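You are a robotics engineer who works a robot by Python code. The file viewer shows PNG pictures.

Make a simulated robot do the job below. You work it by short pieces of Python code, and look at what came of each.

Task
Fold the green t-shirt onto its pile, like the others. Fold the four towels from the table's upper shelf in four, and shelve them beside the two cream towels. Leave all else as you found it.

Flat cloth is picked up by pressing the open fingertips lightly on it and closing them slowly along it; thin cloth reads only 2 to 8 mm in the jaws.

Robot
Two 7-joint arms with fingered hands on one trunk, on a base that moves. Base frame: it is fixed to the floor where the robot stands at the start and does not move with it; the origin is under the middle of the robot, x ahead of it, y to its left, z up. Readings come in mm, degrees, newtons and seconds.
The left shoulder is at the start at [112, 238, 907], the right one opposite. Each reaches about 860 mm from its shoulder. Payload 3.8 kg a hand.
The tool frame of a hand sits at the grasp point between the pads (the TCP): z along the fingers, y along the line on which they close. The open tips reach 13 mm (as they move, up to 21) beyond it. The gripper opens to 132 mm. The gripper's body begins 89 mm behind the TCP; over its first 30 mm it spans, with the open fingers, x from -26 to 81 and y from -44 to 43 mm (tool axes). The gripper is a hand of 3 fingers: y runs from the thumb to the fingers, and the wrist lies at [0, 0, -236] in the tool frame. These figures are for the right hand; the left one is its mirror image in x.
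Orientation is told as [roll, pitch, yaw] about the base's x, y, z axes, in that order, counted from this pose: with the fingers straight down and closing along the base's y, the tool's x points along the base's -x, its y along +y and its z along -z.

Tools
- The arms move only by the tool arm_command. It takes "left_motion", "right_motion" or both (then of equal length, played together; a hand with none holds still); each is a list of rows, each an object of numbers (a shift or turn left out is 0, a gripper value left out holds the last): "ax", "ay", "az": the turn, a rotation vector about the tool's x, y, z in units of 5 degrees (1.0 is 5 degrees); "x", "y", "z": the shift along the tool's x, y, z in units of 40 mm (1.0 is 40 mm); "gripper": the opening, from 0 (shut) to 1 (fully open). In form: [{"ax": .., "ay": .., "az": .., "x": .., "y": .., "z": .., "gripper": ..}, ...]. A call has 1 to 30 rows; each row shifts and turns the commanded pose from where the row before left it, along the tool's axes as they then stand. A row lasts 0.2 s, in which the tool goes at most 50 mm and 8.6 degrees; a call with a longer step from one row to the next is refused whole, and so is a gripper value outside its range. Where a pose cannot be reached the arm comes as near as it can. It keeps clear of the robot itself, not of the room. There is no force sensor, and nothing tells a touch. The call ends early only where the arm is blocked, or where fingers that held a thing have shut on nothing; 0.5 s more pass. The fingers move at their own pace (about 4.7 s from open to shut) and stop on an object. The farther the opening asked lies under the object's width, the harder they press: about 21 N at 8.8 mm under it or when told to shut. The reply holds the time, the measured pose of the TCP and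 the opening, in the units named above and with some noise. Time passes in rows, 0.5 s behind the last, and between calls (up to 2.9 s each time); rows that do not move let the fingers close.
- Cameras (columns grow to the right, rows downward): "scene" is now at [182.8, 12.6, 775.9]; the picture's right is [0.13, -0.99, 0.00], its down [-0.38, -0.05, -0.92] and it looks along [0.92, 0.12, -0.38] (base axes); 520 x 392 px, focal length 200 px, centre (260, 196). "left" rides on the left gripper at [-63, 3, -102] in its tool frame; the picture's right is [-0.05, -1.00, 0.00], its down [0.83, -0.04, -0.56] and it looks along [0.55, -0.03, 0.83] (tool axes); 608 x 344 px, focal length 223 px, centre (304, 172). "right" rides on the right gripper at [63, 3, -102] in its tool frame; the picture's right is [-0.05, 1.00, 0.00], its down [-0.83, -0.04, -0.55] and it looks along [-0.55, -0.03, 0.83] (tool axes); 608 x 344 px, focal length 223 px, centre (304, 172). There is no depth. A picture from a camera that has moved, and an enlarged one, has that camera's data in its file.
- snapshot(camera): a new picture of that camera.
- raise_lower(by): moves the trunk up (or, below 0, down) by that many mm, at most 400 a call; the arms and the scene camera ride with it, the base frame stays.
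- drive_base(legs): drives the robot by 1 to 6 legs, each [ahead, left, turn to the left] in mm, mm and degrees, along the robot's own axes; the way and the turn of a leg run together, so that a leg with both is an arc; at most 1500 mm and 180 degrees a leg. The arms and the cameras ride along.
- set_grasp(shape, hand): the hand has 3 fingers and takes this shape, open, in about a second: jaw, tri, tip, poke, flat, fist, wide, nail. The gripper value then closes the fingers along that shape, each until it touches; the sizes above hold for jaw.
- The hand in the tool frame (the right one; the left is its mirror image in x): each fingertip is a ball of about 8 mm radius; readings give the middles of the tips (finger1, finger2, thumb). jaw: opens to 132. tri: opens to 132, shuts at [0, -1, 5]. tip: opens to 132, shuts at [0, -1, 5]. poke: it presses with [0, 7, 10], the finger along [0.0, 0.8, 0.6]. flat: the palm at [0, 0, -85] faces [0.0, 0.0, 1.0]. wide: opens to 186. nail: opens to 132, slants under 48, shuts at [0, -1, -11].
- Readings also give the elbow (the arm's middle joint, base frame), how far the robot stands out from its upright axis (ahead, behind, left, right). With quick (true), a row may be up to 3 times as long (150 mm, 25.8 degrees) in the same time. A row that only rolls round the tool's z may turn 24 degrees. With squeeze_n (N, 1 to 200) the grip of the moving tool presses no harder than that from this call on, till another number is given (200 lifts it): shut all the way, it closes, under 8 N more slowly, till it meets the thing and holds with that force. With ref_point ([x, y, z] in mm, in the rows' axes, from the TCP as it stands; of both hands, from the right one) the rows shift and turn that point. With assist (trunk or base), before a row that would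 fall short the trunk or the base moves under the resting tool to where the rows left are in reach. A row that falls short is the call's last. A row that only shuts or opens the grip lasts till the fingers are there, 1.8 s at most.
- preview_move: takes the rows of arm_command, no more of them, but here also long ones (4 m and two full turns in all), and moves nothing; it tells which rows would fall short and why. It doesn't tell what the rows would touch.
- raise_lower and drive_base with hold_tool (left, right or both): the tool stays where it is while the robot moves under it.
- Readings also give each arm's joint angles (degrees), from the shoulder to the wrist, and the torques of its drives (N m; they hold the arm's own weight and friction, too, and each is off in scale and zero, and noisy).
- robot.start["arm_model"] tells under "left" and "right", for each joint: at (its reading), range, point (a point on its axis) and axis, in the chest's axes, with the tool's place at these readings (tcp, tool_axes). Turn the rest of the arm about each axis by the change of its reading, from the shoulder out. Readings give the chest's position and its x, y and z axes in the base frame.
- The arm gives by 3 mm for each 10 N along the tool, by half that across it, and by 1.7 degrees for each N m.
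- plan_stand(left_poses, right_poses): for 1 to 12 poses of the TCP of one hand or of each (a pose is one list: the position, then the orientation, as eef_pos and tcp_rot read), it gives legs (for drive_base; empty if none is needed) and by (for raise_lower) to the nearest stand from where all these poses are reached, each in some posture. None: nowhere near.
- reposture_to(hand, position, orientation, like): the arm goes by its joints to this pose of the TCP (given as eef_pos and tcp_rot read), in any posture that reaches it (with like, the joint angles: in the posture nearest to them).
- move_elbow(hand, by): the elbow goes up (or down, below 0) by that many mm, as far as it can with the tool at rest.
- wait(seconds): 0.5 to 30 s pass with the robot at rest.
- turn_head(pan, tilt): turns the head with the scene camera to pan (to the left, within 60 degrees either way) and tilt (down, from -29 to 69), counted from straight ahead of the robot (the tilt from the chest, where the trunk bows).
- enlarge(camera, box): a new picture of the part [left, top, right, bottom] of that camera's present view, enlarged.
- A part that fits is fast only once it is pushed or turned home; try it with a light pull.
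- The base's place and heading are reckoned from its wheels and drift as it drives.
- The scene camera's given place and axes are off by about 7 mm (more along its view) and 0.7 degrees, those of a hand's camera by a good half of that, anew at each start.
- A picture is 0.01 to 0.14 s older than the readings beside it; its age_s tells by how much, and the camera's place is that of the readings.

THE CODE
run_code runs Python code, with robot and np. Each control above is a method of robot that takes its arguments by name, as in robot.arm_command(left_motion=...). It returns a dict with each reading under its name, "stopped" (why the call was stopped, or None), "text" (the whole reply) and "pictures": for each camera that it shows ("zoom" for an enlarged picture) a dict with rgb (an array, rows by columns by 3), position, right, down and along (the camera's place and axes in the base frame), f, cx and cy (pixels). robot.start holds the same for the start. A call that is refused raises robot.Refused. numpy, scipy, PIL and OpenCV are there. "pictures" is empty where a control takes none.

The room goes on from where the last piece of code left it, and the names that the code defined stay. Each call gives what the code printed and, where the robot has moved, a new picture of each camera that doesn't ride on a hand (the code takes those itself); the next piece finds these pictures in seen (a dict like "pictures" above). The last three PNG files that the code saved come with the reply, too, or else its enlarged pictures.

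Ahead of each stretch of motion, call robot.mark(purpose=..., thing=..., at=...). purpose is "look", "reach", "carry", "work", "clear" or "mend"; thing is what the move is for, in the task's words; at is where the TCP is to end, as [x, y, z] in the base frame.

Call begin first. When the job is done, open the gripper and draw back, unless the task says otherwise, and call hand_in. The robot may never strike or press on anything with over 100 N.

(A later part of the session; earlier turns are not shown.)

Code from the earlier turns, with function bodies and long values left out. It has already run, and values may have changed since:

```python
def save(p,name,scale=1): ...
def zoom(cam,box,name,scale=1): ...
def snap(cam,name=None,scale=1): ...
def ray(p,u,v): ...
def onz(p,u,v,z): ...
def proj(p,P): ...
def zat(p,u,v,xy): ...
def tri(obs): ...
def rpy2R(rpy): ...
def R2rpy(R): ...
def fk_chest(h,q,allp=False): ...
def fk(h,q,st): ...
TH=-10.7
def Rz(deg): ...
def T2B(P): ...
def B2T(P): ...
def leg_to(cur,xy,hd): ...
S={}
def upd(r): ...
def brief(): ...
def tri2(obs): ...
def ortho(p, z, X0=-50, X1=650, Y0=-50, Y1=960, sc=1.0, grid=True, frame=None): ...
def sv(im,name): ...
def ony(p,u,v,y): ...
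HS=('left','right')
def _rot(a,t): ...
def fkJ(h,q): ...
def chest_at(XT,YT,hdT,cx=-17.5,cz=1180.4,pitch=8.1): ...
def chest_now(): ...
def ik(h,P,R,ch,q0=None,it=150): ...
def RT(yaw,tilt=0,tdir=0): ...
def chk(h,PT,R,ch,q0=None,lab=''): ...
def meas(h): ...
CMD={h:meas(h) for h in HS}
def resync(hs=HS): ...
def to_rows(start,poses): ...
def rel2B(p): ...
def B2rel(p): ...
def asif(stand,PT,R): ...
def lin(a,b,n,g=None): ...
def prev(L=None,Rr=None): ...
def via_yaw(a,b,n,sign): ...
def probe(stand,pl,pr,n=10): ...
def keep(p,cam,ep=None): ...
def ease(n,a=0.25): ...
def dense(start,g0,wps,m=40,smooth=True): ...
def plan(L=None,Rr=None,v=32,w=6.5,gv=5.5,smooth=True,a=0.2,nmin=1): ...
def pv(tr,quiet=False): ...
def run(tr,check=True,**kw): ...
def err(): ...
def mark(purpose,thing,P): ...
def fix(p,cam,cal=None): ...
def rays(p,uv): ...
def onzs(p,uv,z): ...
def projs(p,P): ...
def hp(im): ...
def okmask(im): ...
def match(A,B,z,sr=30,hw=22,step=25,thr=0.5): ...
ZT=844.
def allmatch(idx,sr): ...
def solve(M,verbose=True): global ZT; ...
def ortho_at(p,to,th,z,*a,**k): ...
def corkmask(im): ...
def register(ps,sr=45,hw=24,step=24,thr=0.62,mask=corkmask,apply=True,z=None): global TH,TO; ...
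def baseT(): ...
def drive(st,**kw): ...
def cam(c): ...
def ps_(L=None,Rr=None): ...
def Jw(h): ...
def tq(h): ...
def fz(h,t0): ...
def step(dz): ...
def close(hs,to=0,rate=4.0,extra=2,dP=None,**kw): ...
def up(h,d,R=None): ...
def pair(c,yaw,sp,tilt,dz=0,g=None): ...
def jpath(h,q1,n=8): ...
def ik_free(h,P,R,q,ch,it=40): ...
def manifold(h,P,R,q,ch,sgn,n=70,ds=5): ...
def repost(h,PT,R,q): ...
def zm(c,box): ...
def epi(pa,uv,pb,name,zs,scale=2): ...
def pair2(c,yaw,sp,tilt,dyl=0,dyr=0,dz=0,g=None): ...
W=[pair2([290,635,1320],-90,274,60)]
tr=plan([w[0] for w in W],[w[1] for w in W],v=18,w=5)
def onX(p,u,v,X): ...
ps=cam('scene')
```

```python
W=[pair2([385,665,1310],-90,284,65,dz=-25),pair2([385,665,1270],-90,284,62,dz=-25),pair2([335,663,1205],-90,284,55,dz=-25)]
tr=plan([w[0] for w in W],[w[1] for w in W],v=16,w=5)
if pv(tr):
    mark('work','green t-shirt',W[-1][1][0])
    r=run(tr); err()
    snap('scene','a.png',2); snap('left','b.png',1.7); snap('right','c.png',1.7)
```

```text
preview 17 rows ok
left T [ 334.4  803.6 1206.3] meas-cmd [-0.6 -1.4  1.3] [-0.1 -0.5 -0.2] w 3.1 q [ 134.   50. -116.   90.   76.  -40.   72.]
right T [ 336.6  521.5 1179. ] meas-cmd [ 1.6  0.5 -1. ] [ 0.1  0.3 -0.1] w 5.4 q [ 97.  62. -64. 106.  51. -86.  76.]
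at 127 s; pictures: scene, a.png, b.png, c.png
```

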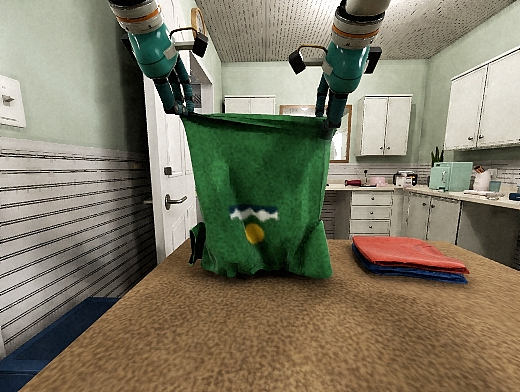

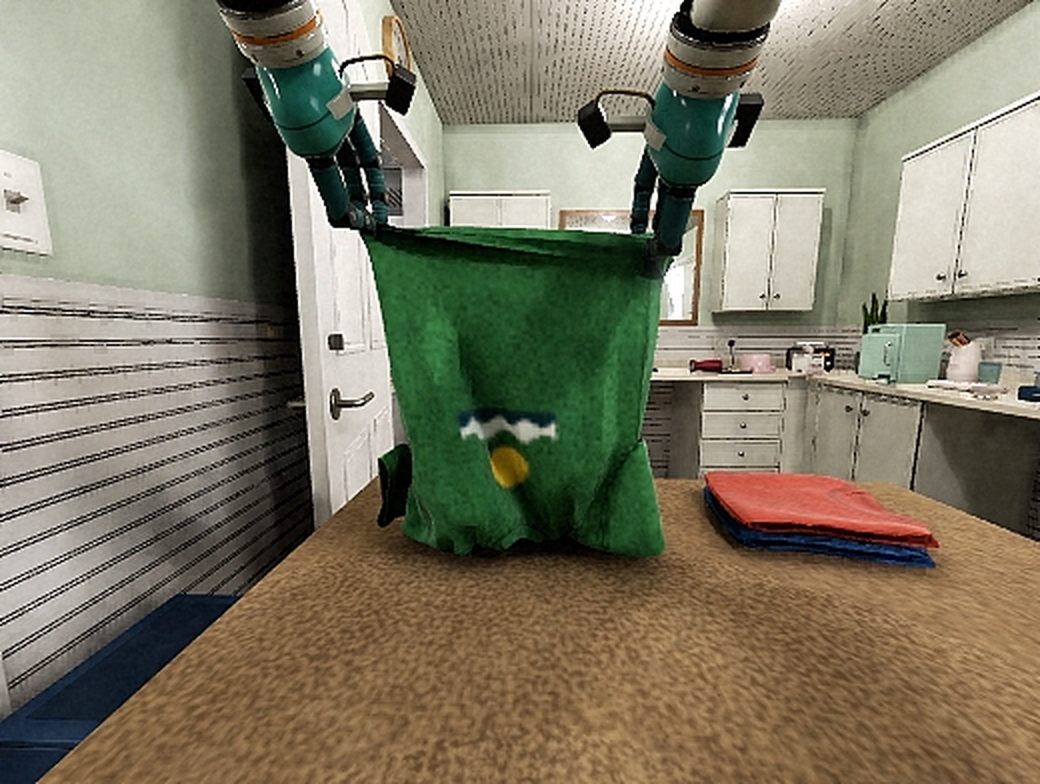

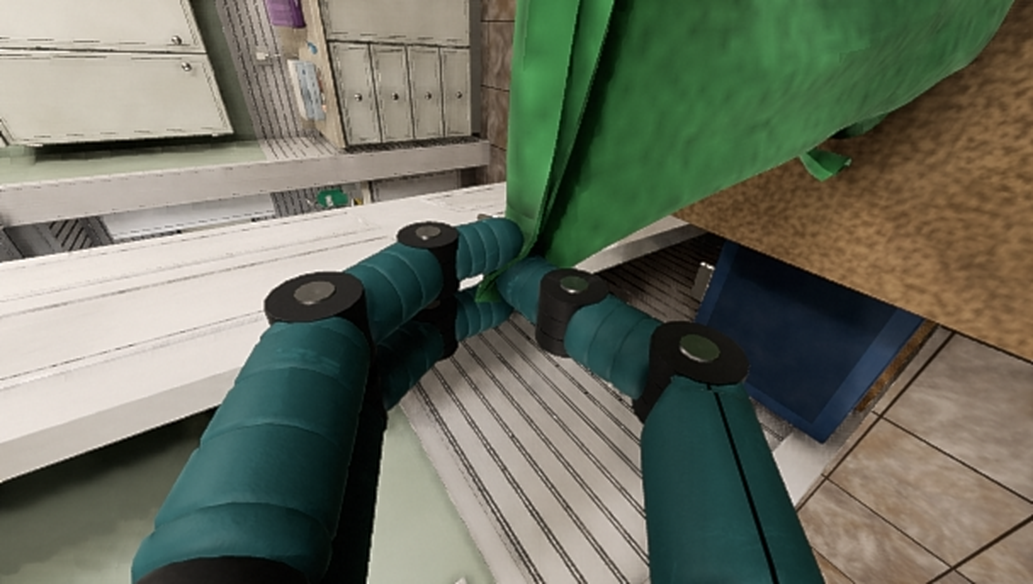

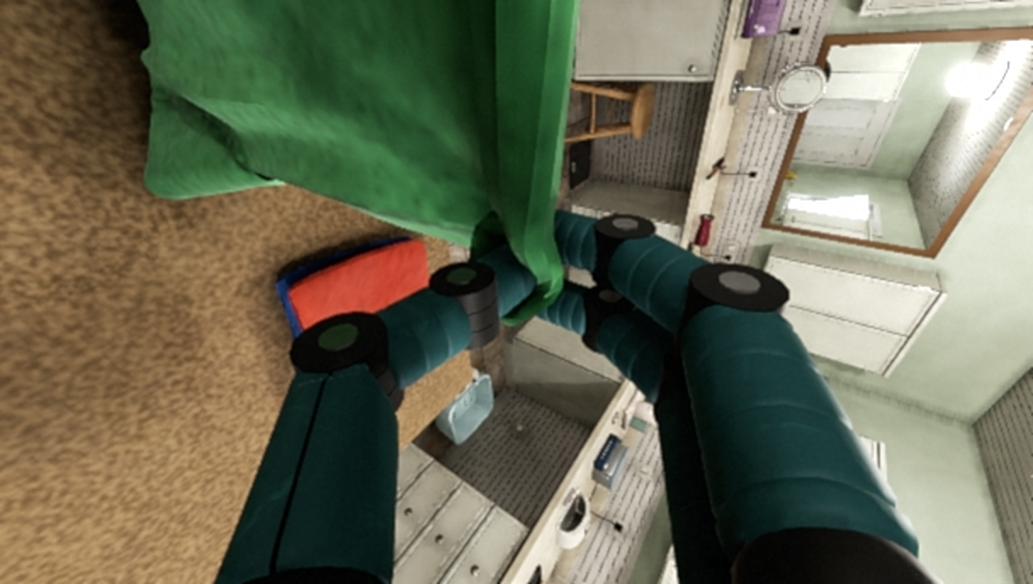

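```python
for tl in(30,20,10):
    WL=[(T2B([150,803,1040]),RT(-90,42,0),None),(T2B([-15,801,880]),RT(-88,tl,-15),None)]
    WR=[(T2B([165,520,1025]),RT(-90,42,0),None),(T2B([15,519,880]),RT(-88,tl,20),None)]
    tr=plan(WL,WR,v=18,w=5)
    if pv(tr): break
else: tr=None
if tr:
    mark('work','green t-shirt',WR[-1][0])
    r=run(tr); err(); r=upd(robot.turn_head(pan=-5,tilt=33))
    ps=cam('scene'); save(ps,'a.png',2); zs=zm('scene',[100,110,420,320]); sv(ortho(zs,ZT+3,-60,560,350,950,1.5),'b.png'); save(zs,'c.png',2)
```

```text
preview 30 rows [('left hand would fall short', 'row 24, 25, 26, 27, 28, 29 (row 24: joint 4, 6 at its end (1 is at the shoulder); short by 10.0 mm and 1.0 degrees; the last pose is in reach with the trunk moved by -300.0 mm; with assist the robot looks for a place from which the rows are in reach)'), ('right hand would fall short', 'row 20, 21, 22, 23, 24, 25, 26, 27, 28, 30 (row 20: joint 4, 6 at its end (1 is at the shoulder); short by 9.0 mm and 1.0 degrees; the last pose is in reach with the trunk moved by -350.0 mm; with assist the robot looks for a place from which the rows are in reach)')]
preview 30 rows [('right hand would fall short', 'row 22, 23, 24, 26, 29 (row 22: joint 4, 6 at its end (1 is at the shoulder); short by 9.0 mm and 1.0 degrees; the last pose is in reach with the trunk moved by -300.0 mm; with assist the robot looks for a place from which the rows are in reach)')]
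preview 30 rows ok
left T [-15.  802.2 879.8] meas-cmd [-0.   1.2 -0.2] [ 0.1 -0.5 -0.2] w 1.0 q [ 117.   55. -125.  138.   64.  -46.  103.]
right T [ 13.7 518.3 880.2] meas-cmd [-1.3 -0.7  0.2] [-0.1  0.4 -0.1] w 5.4 q [ 69.  58. -72. 142.  64. -89. 106.]
at 136 s; pictures: scene, a.png, b.png, c.png
```

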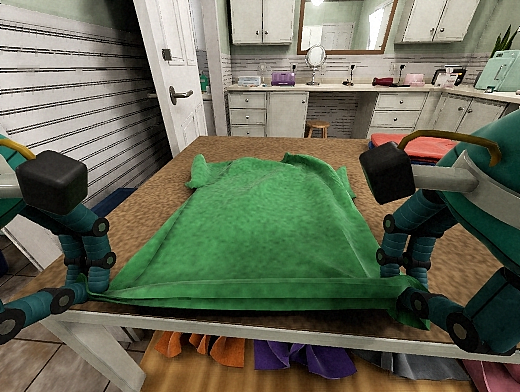

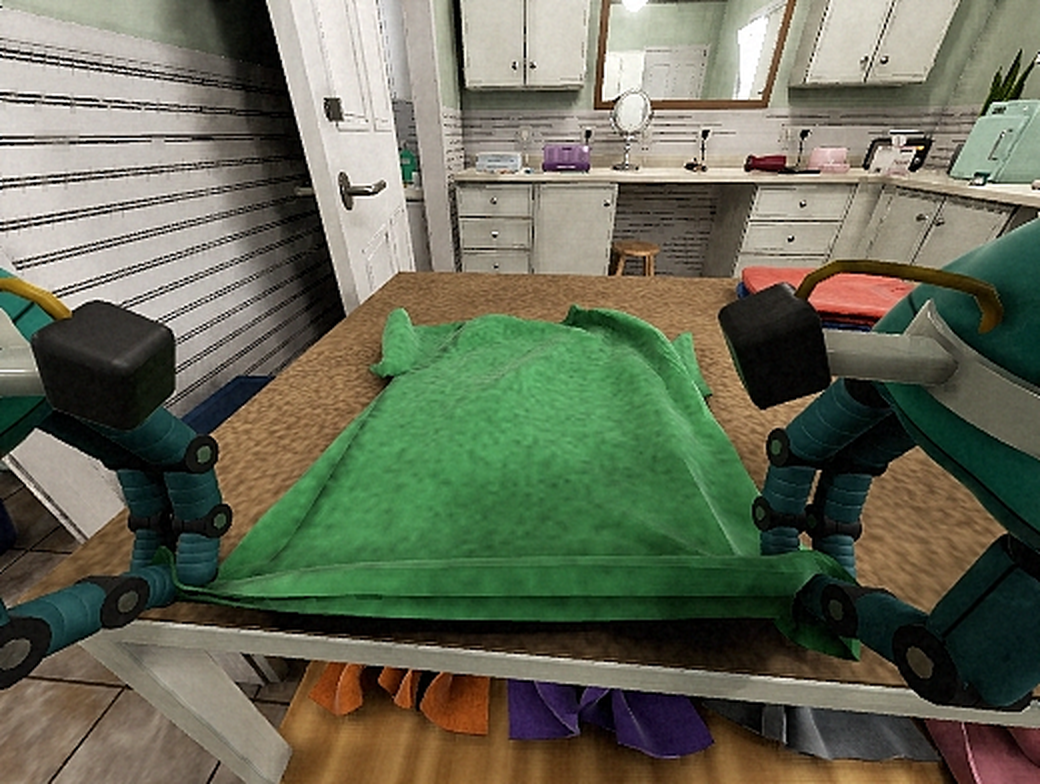

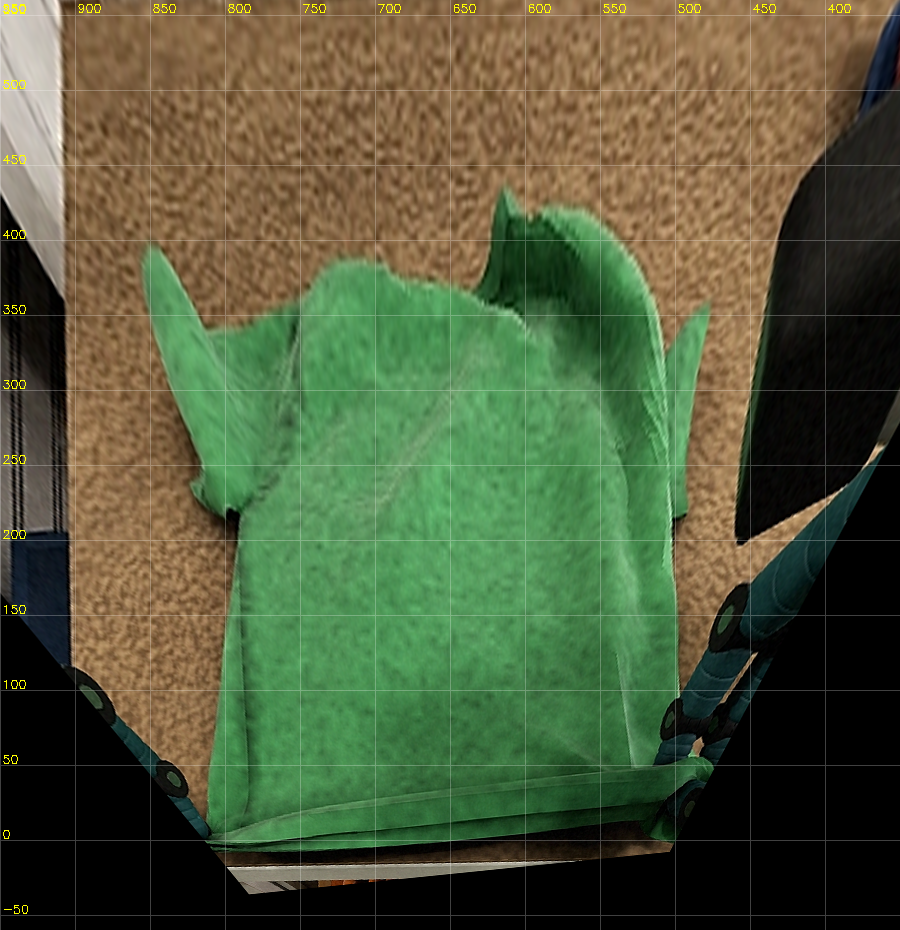

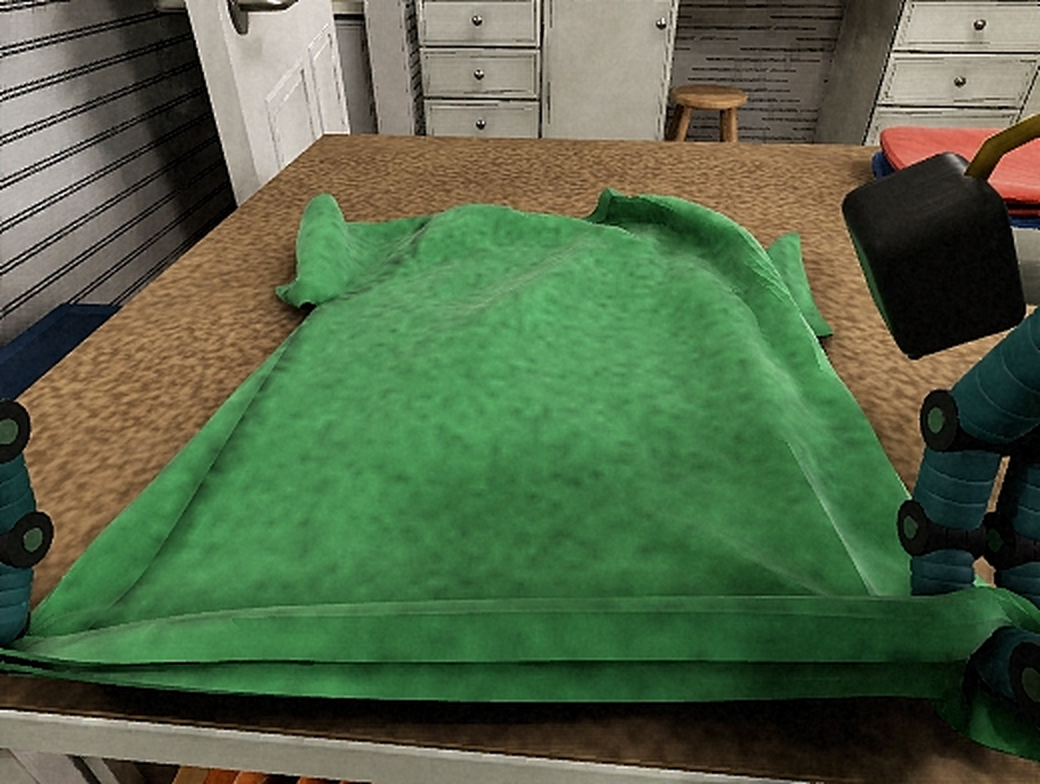

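```python
b=baseT(); print(b)
mark('work','green t-shirt',T2B([-130,519,880]))
r=drive((b[0]-145,b[1],b[2])); err()
r=upd(robot.turn_head(pan=-5,tilt=28))
ps=cam('scene'); save(ps,'a.png',2); zs=zm('scene',[150,120,370,280]); sv(ortho(zs,ZT+3,-60,460,350,950,1.5),'b.png'); save(zs,'c.png',2)
```

```text
[-305.41  605.52   10.51]
base [-446.41  608.16   10.61] None head pan, tilt: [-4.9, 33.0]
left T [-158.5  802.4  879.6] meas-cmd [0. 0. 0.] [0. 0. 0.] w 1.0 q [ 117.   55. -125.  138.   65.  -46.  103.]
right T [-129.9  518.3  880. ] meas-cmd [0. 0. 0.] [0. 0. 0.] w 5.4 q [ 69.  58. -72. 142.  64. -89. 106.]
at 139 s; pictures: scene, a.png, b.png, c.png
```

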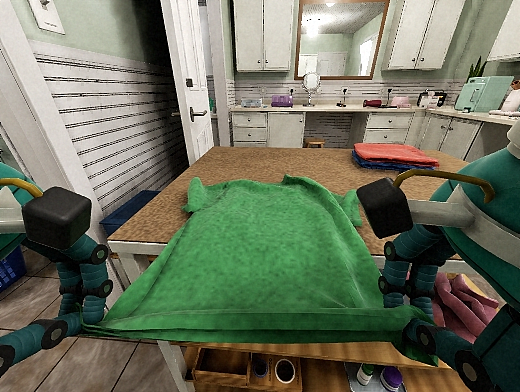

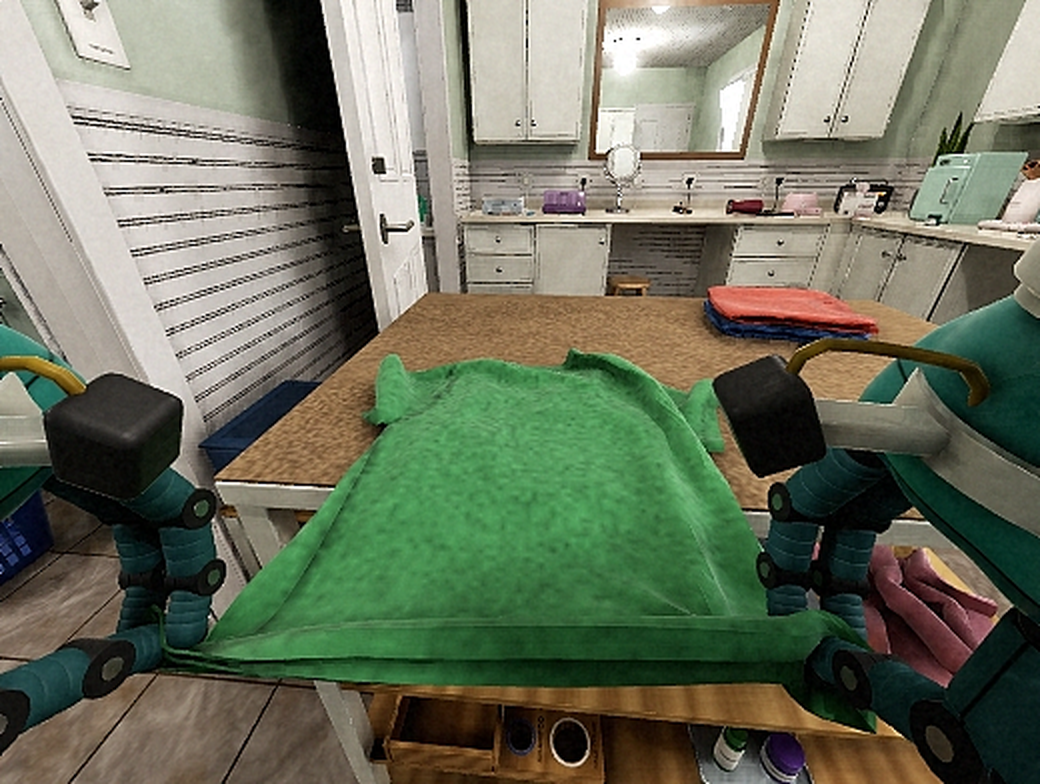

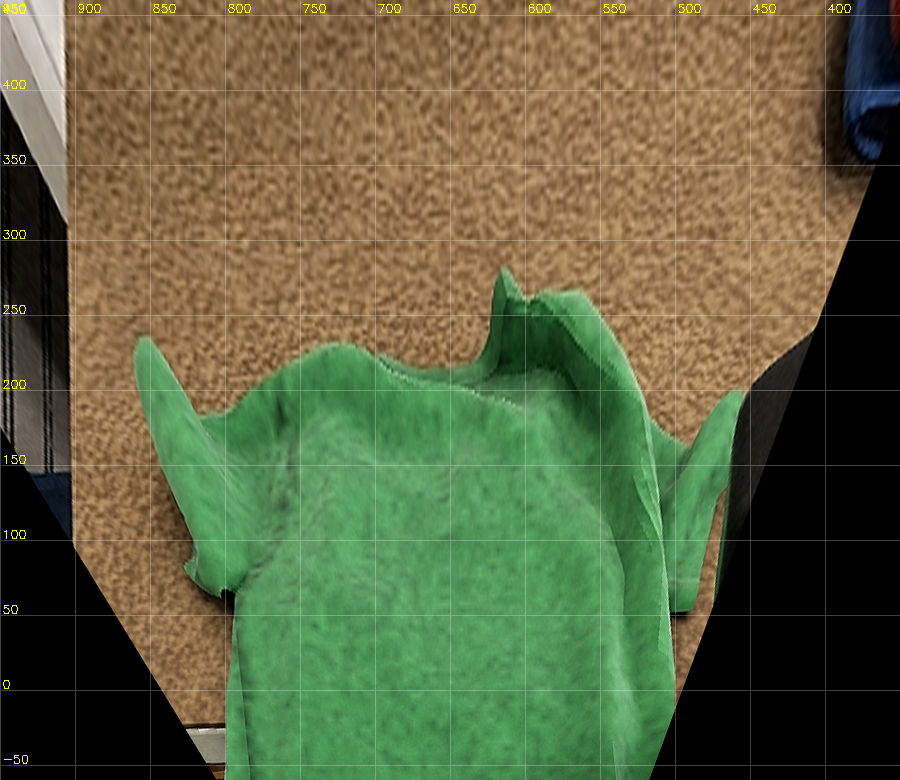

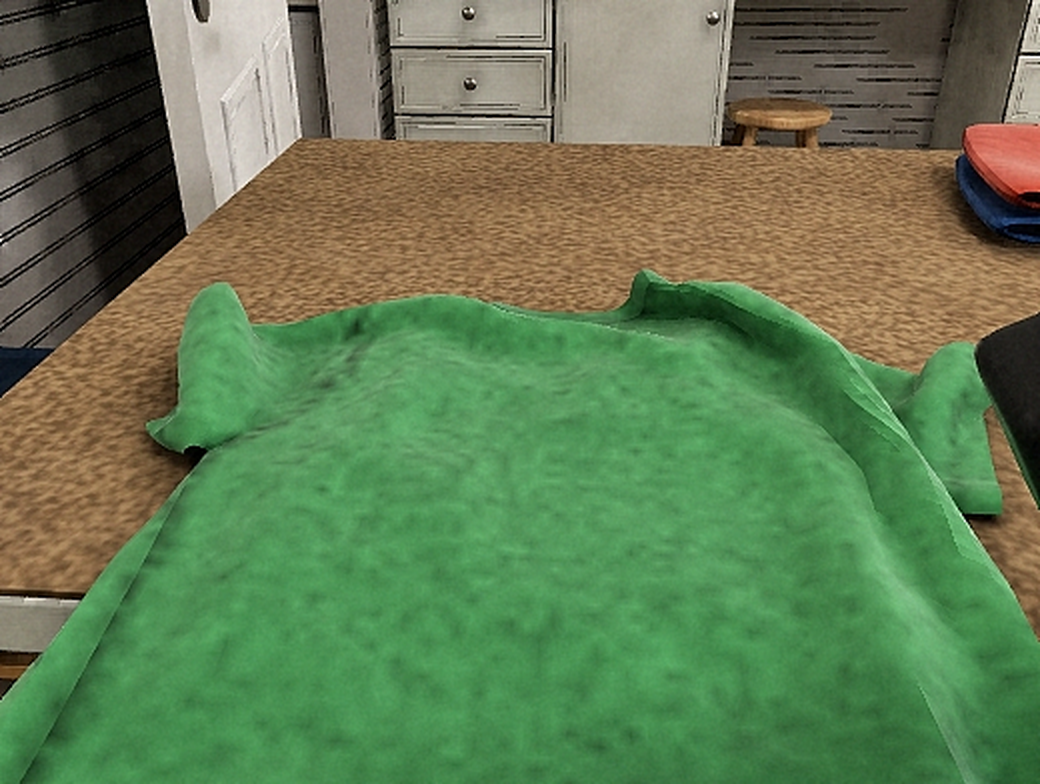

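```python
mark('mend','green t-shirt',T2B([100,560,980]))
tr=plan([up('left',[40,0,-45])],[up('right',[35,0,-45])],v=15); r=run(tr)
r=close(HS,to=34,rate=5.5,extra=1); snap('scene','a.png',2)
WL=[(T2B([-130,815,930]),RT(-88,10,-15),46),(T2B([0,760,1010]),RT(-130,0,0),46),(T2B([60,745,1010]),RT(-175,0,0),46)]
WR=[(T2B([-105,505,930]),RT(-88,10,20),46),(T2B([10,530,1010]),RT(-45,0,0),46),(T2B([60,540,1010]),RT(0,0,0),46)]
tr=plan(WL,WR,v=30)
if pv(tr):
    r=run(tr); err()
    b=baseT(); r=drive((-312,650,0))
    pl,pr_,ps=cam('left'),cam('right'),cam('scene'); register([pl,pr_,ps]); err()
    save(pl,'b.png',1.7); save(ps,'c.png',2)
```

```text
preview 19 rows ok
left T [  58.8  745.  1009.8] meas-cmd [-1.2 -0.  -0.2] [-0.1  0.2 -0.1] w 43.5 q [ 115.   36. -100.   74.  117.  -76.  -41.]
right T [  59.8  540.1 1010.2] meas-cmd [-0.2  0.1  0.2] [-0.1  0.1  0. ] w 43.9 q [ 88.  53. -63.  94.  92. -98. -20.]
base [-313.18  645.78   -0.39] None head pan, tilt: [-4.9, 28.1]
register n 640 inliers 381 shift [-4.87  2.49  0.06] at [336.51 517.71]
left T [ 205.6  693.4 1011.2] meas-cmd [0. 0. 0.] [0. 0. 0.] w 43.5 q [ 115.   36. -100.   74.  116.  -76.  -40.]
right T [ 168.5  491.4 1010.8] meas-cmd [0. 0. 0.] [0. 0. 0.] w 43.9 q [ 88.  53. -63.  94.  92. -98. -20.]
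at 151 s; pictures: scene, a.png, b.png, c.png
```

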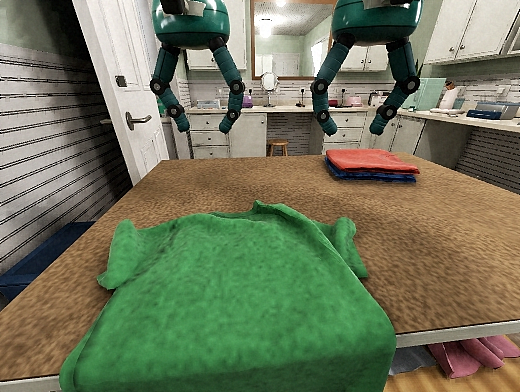

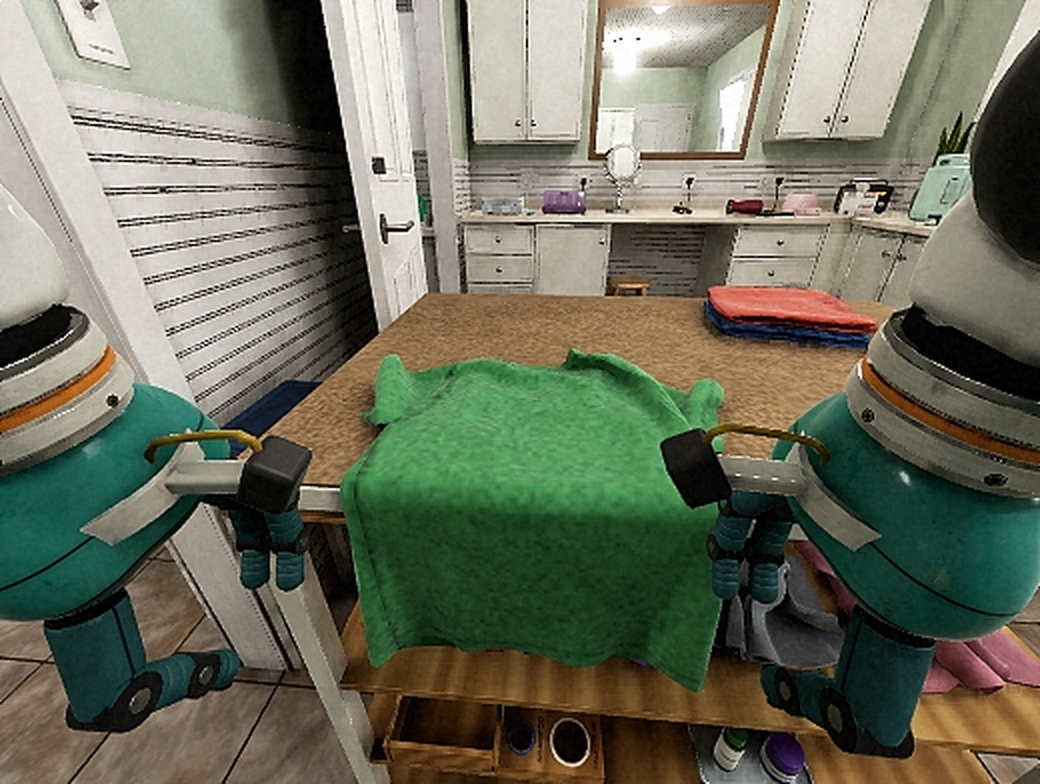

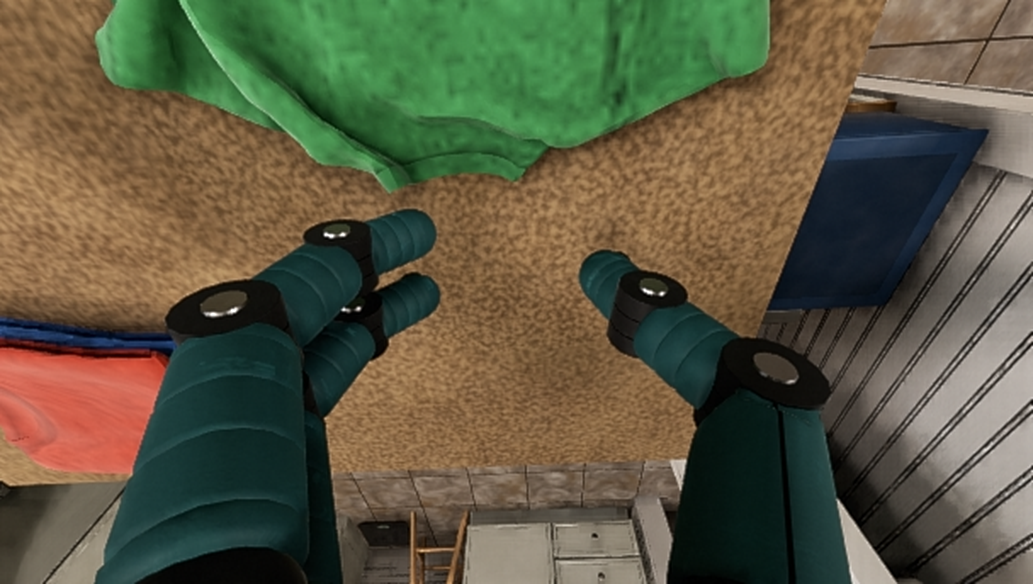

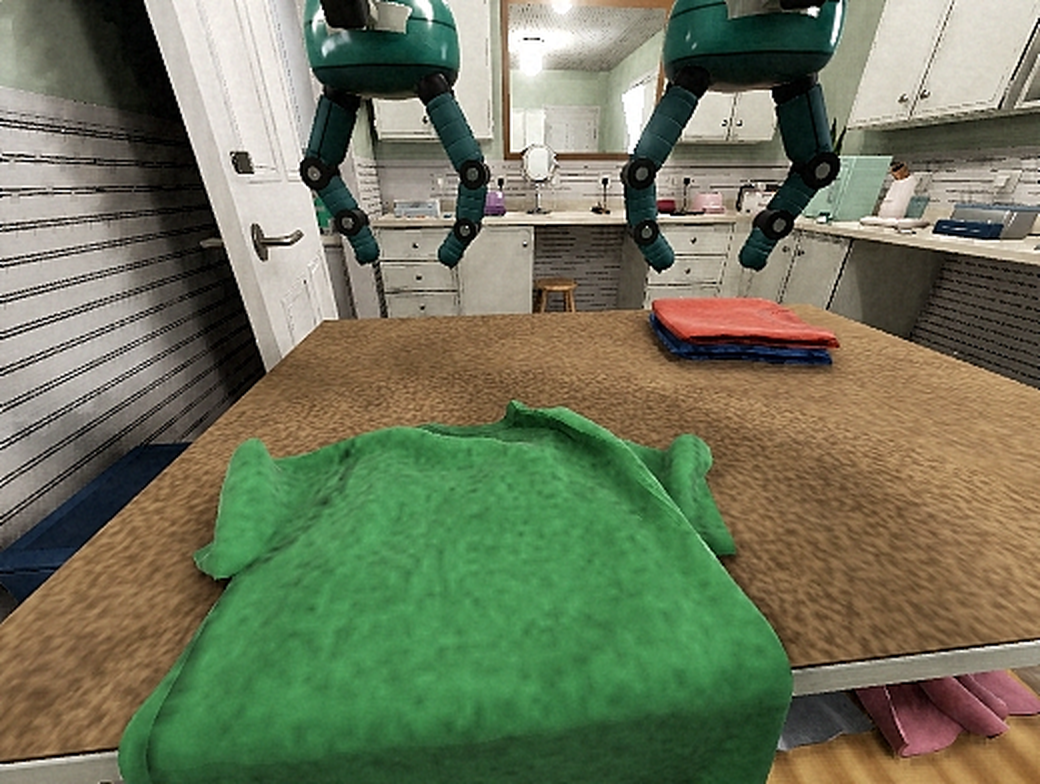

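```python
zl1=zm('left',[40,0,270,130]); zl2=zm('left',[240,0,470,130]); zr1=zm('right',[230,0,500,153])
save(zl1,'a.png',1.7); save(zl2,'b.png',1.7); save(zr1,'c.png',1.7)
```

```text
at 151 s; pictures: a.png, b.png, c.png
```

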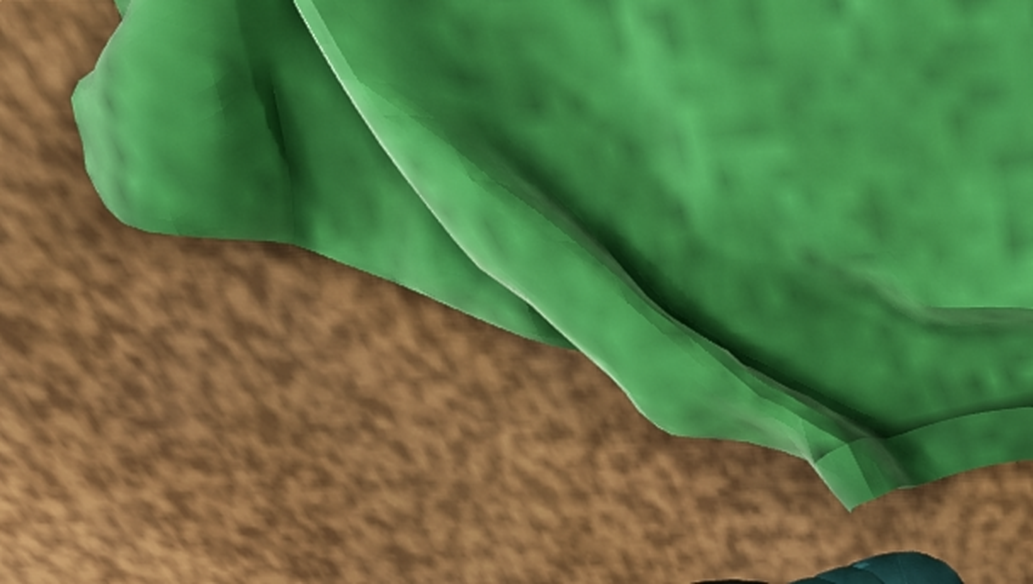

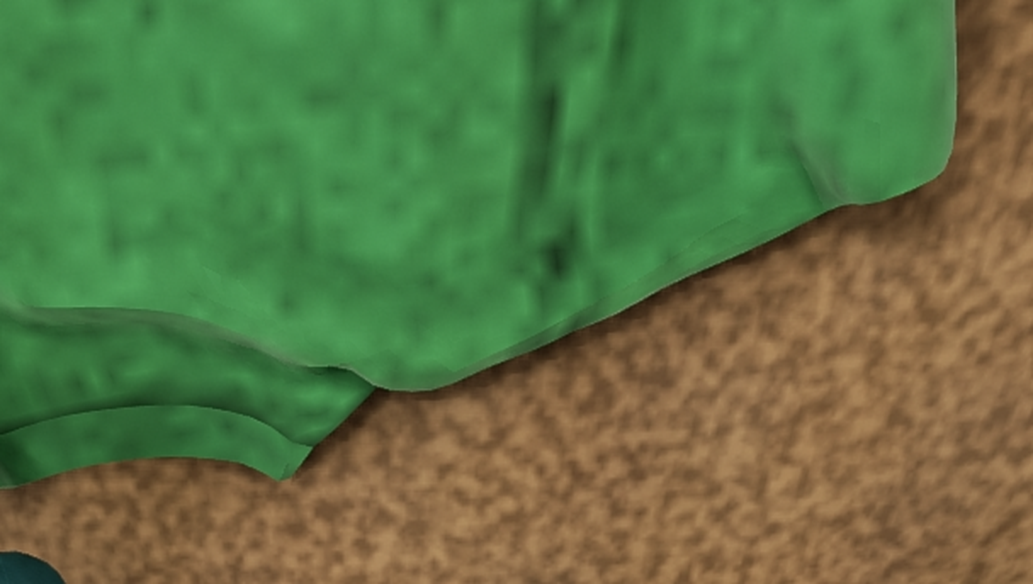

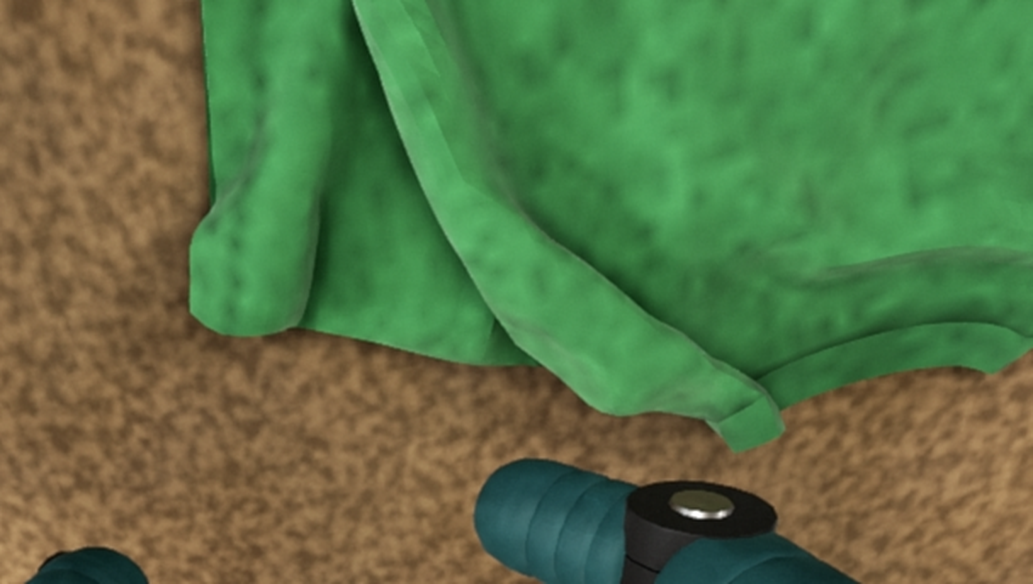

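```python
sv(ortho(pl,ZT+10,60,320,420,900,2.2),'a.png')
zs1=zm('scene',[90,195,240,300]); zs2=zm('scene',[230,185,380,290]); save(zs1,'b.png',2); save(zs2,'c.png',2)
```

```text
at 151 s; pictures: a.png, b.png, c.png
```

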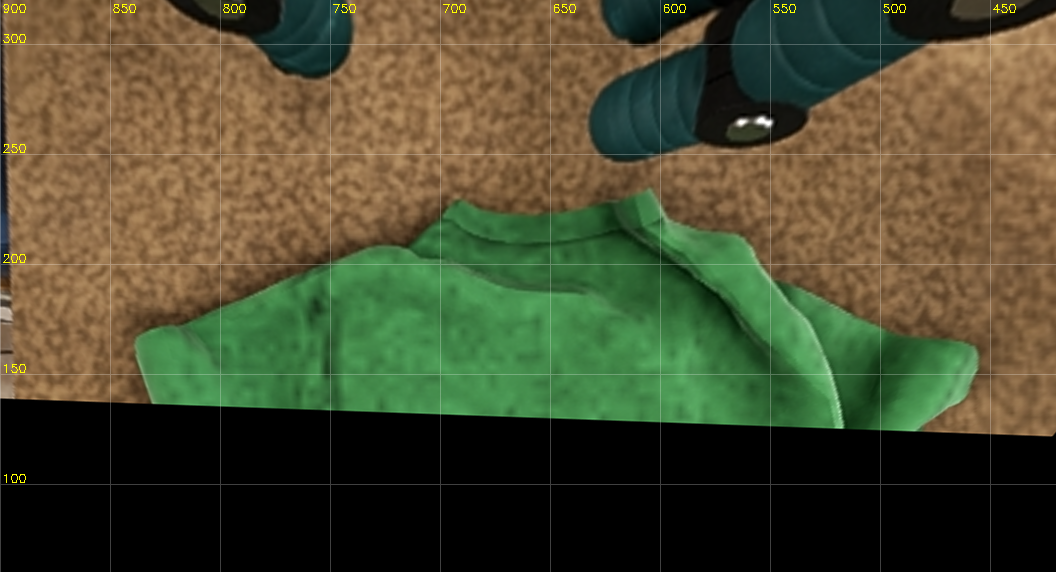

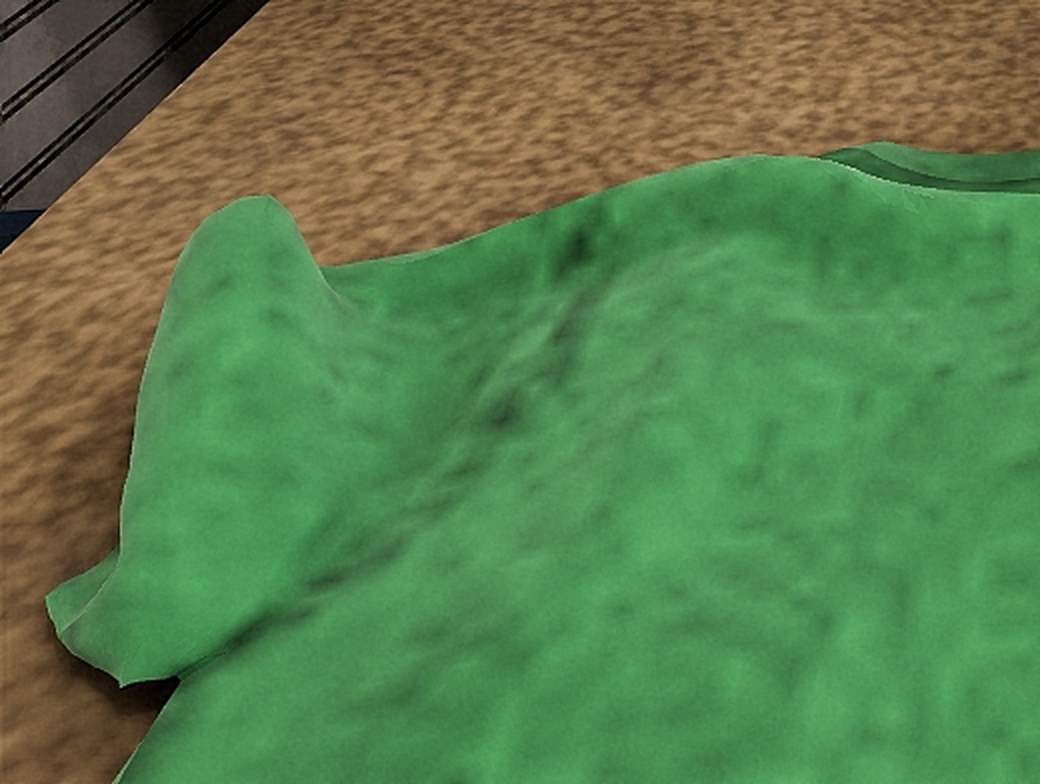

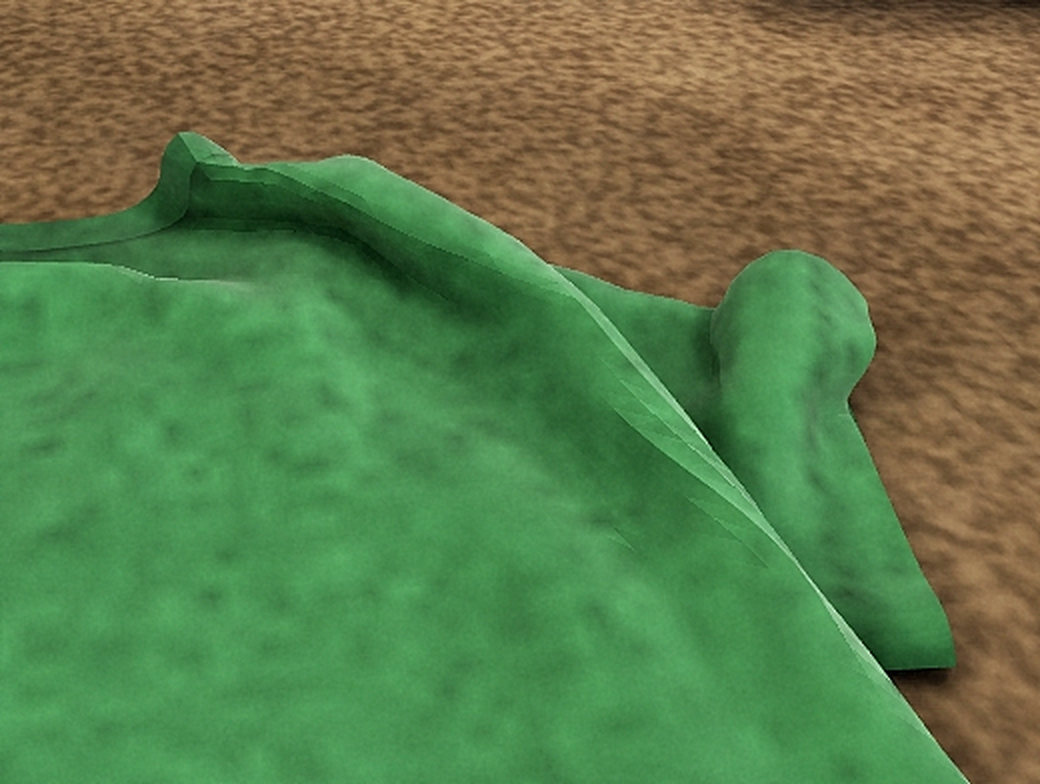

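```python
k=1.7
print('R neck peak',tri2([(zl1,850/k,512/k),(zr1,735/k,451/k),(zs2,185/2,132/2)]))
print('R shoulder bump',tri2([(zl1,668/k,433/k),(zr1,612/k,413/k),(zs2,350/2,156/2)]))
print('R ridge',tri2([(zl1,482/k,268/k),(zr1,515/k,340/k)]))
print('R sleeve roll',tri2([(zl1,130/k,228/k),(zr1,245/k,336/k),(zs2,790/2,250/2)]))
print('L shoulder',tri2([(zl2,420/k,391/k),(zs1,760/2,155/2)]))
print('L neck peak',tri2([(zl2,283/k,480/k),(zs1,880/2,142/2)]))
print('L seam dot',tri2([(zl2,555/k,260/k),(zs1,580/2,245/2)]))
print('L sleeve roll',tri2([(zl2,910/k,192/k),(zs1,255/2,195/2)]))
```

```text
R neck peak (array([226.84, 613.96, 867.27]), [array([10.1, -8.8]), array([3.8, 5.7]), array([ 9.7, -1.4])])
R shoulder bump (array([204.87, 575.01, 870.68]), [array([  5.1, -10.2]), array([-0.1,  6.8]), array([ 3.3, -1.9])])
R ridge (array([171.87, 548.14, 878.29]), [array([0. , 0.2]), array([ 0. , -0.2])])
R sleeve roll (array([159.07, 474.47, 867.14]), [array([  7.7, -12.3]), array([-1.4,  7. ]), array([ 2.6, -4.4])])
L shoulder (array([209.12, 726.51, 853.05]), [array([ 0.5, -0.1]), array([ 0.4, -0. ])])
L neck peak (array([233.16, 695.05, 841.33]), [array([ 7.7, -2.2]), array([ 6.3, -1.5])])
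L seam dot (array([181.07, 762.07, 846.58]), [array([11.2, -3.4]), array([ 9.6, -0.5])])
L sleeve roll (array([167.54, 826.07, 873.57]), [array([11. , -3.1]), array([8.4, 1.1])])
at 151 s; pictures: none, as the robot has not moved
```

```python
def touch(hs,want=2.4,maxd=9,verbose=True):
    """press down lightly: go on until the arm gives by want mm"""
    z0={h:CMD[h][0][2] for h in hs}
    for i in range(6):
        todo={}
        for h in hs:
            gap=S[h+'_eef_pos'][2]-CMD[h][0][2]
            if gap<want-0.6 and z0[h]-CMD[h][0][2]<maxd: todo[h]=-float(np.clip(want-gap,1.0,2.6))
        if not todo: break
        run({h:[(CMD[h][0]+np.array([0,0,d]),CMD[h][1],None)] for h,d in todo.items()},check=False)
    if verbose: print('touch',{h:(round(CMD[h][0][2],1),S[h+'_eef_pos'][2]) for h in hs})
def dirT(a): return Rz(TH)@np.array([np.cos(np.radians(a)),np.sin(np.radians(a)),0])
mark('mend','green t-shirt',T2B([197,580,861]))
RLs,RRs=RT(-68),RT(-115)
tr=plan([(T2B([203,742,900]),RLs,40),(T2B([203,742,857]),RLs,40)],[(T2B([197,580,905]),RRs,40),(T2B([197,580,861]),RRs,40)],v=22,w=8)
if pv(tr):
    r=run(tr); touch(['left']); err()
    save(zm('left',[180,50,440,210]),'a.png',1.7); save(zm('right',[180,50,440,210]),'b.png',1.7); save(zm('scene',[130,150,350,290]),'c.png',2)
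```

```text
preview 19 rows ok
touch {'left': (np.float64(850.7), 853.3)}
left T [203.2 741.9 853.3] meas-cmd [ 0.2 -0.1  2.6] [-0.2  0.3 -0.2] w 39.4 q [ 110.   33. -122.   77.  121.  -52.   72.]
right T [197.3 580.  860.8] meas-cmd [ 0.3  0.  -0.2] [0.  0.  0.1] w 39.1 q [ 80.  33. -69.  77.  78. -87.  84.]
at 157 s; pictures: scene, a.png, b.png, c.png
```

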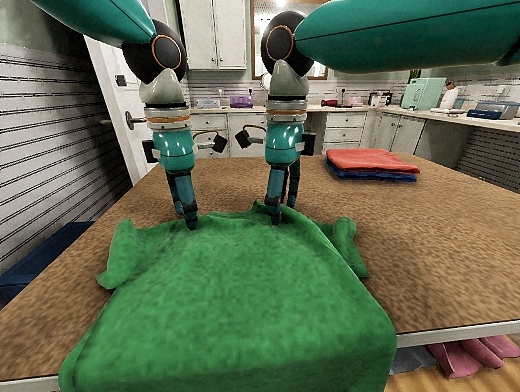

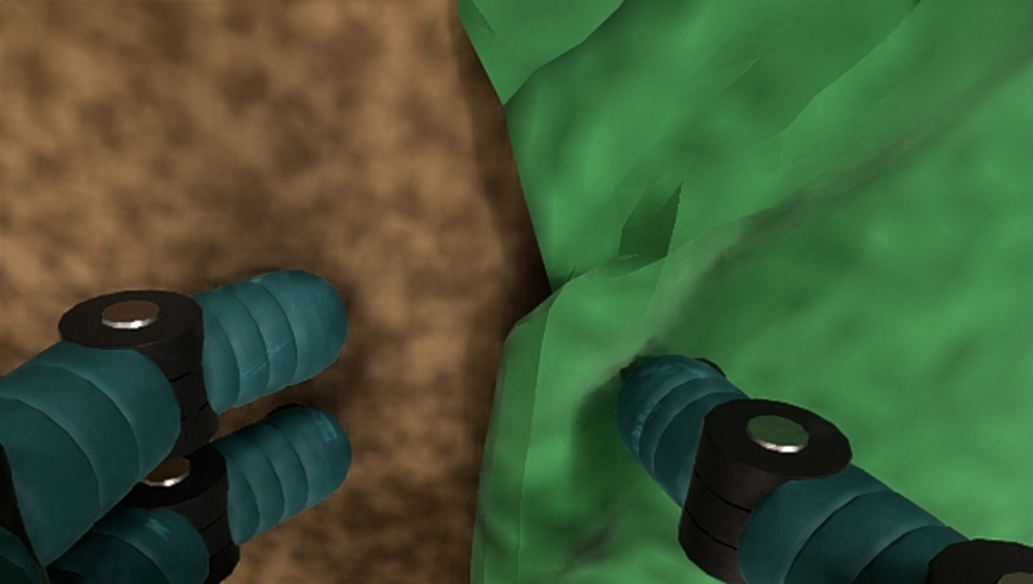

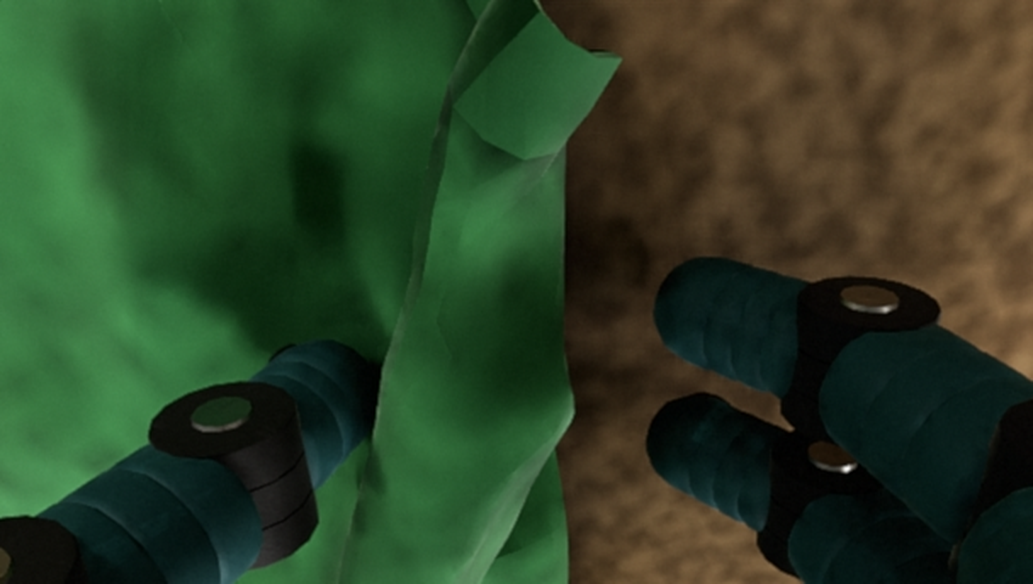

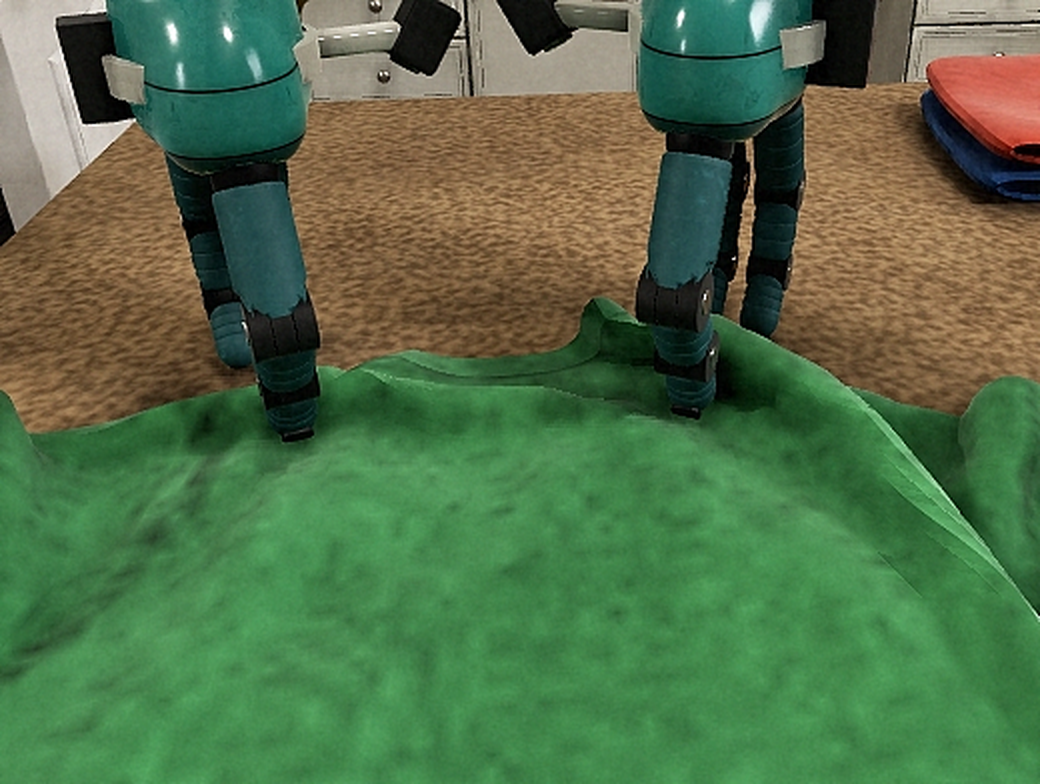

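```python
P=CMD['left'][0].copy()
run({'left':[(P+[0,0,9],RLs,None),(P+[0,0,9]-9*dirT(22),RLs,None),(P-9*dirT(22),RLs,None)]},check=False)
r=close(HS,dP={'left':-16*dirT(22)+[0,0,-1],'right':-8*dirT(-25)}); err(); print(S['left_fingertips'],S['right_fingertips'])
save(zm('left',[180,50,440,210]),'a.png',1.7); save(zm('right',[180,50,440,210]),'b.png',1.7); save(zm('scene',[130,150,350,290]),'c.png',2)
```

```text
left T [181.1 732.8 850.9] meas-cmd [1.3 0.2 1.2] [-0.1  0.1 -0.2] w 6.5 q [ 112.   32. -124.   83.  120.  -48.   77.]
right T [190.2 583.1 860.7] meas-cmd [ 0.5 -0.3 -0.3] [0.1 0.1 0.1] w 9.9 q [ 80.  33. -69.  78.  78. -87.  85.]
[[-12.4, 7.2, 3.0], [12.2, 7.2, 2.6], [0.3, -5.3, -0.1]] [[12.2, 8.4, 3.0], [-12.1, 10.7, 3.0], [0.2, -6.8, 1.1]]
at 160 s; pictures: scene, a.png, b.png, c.png
```

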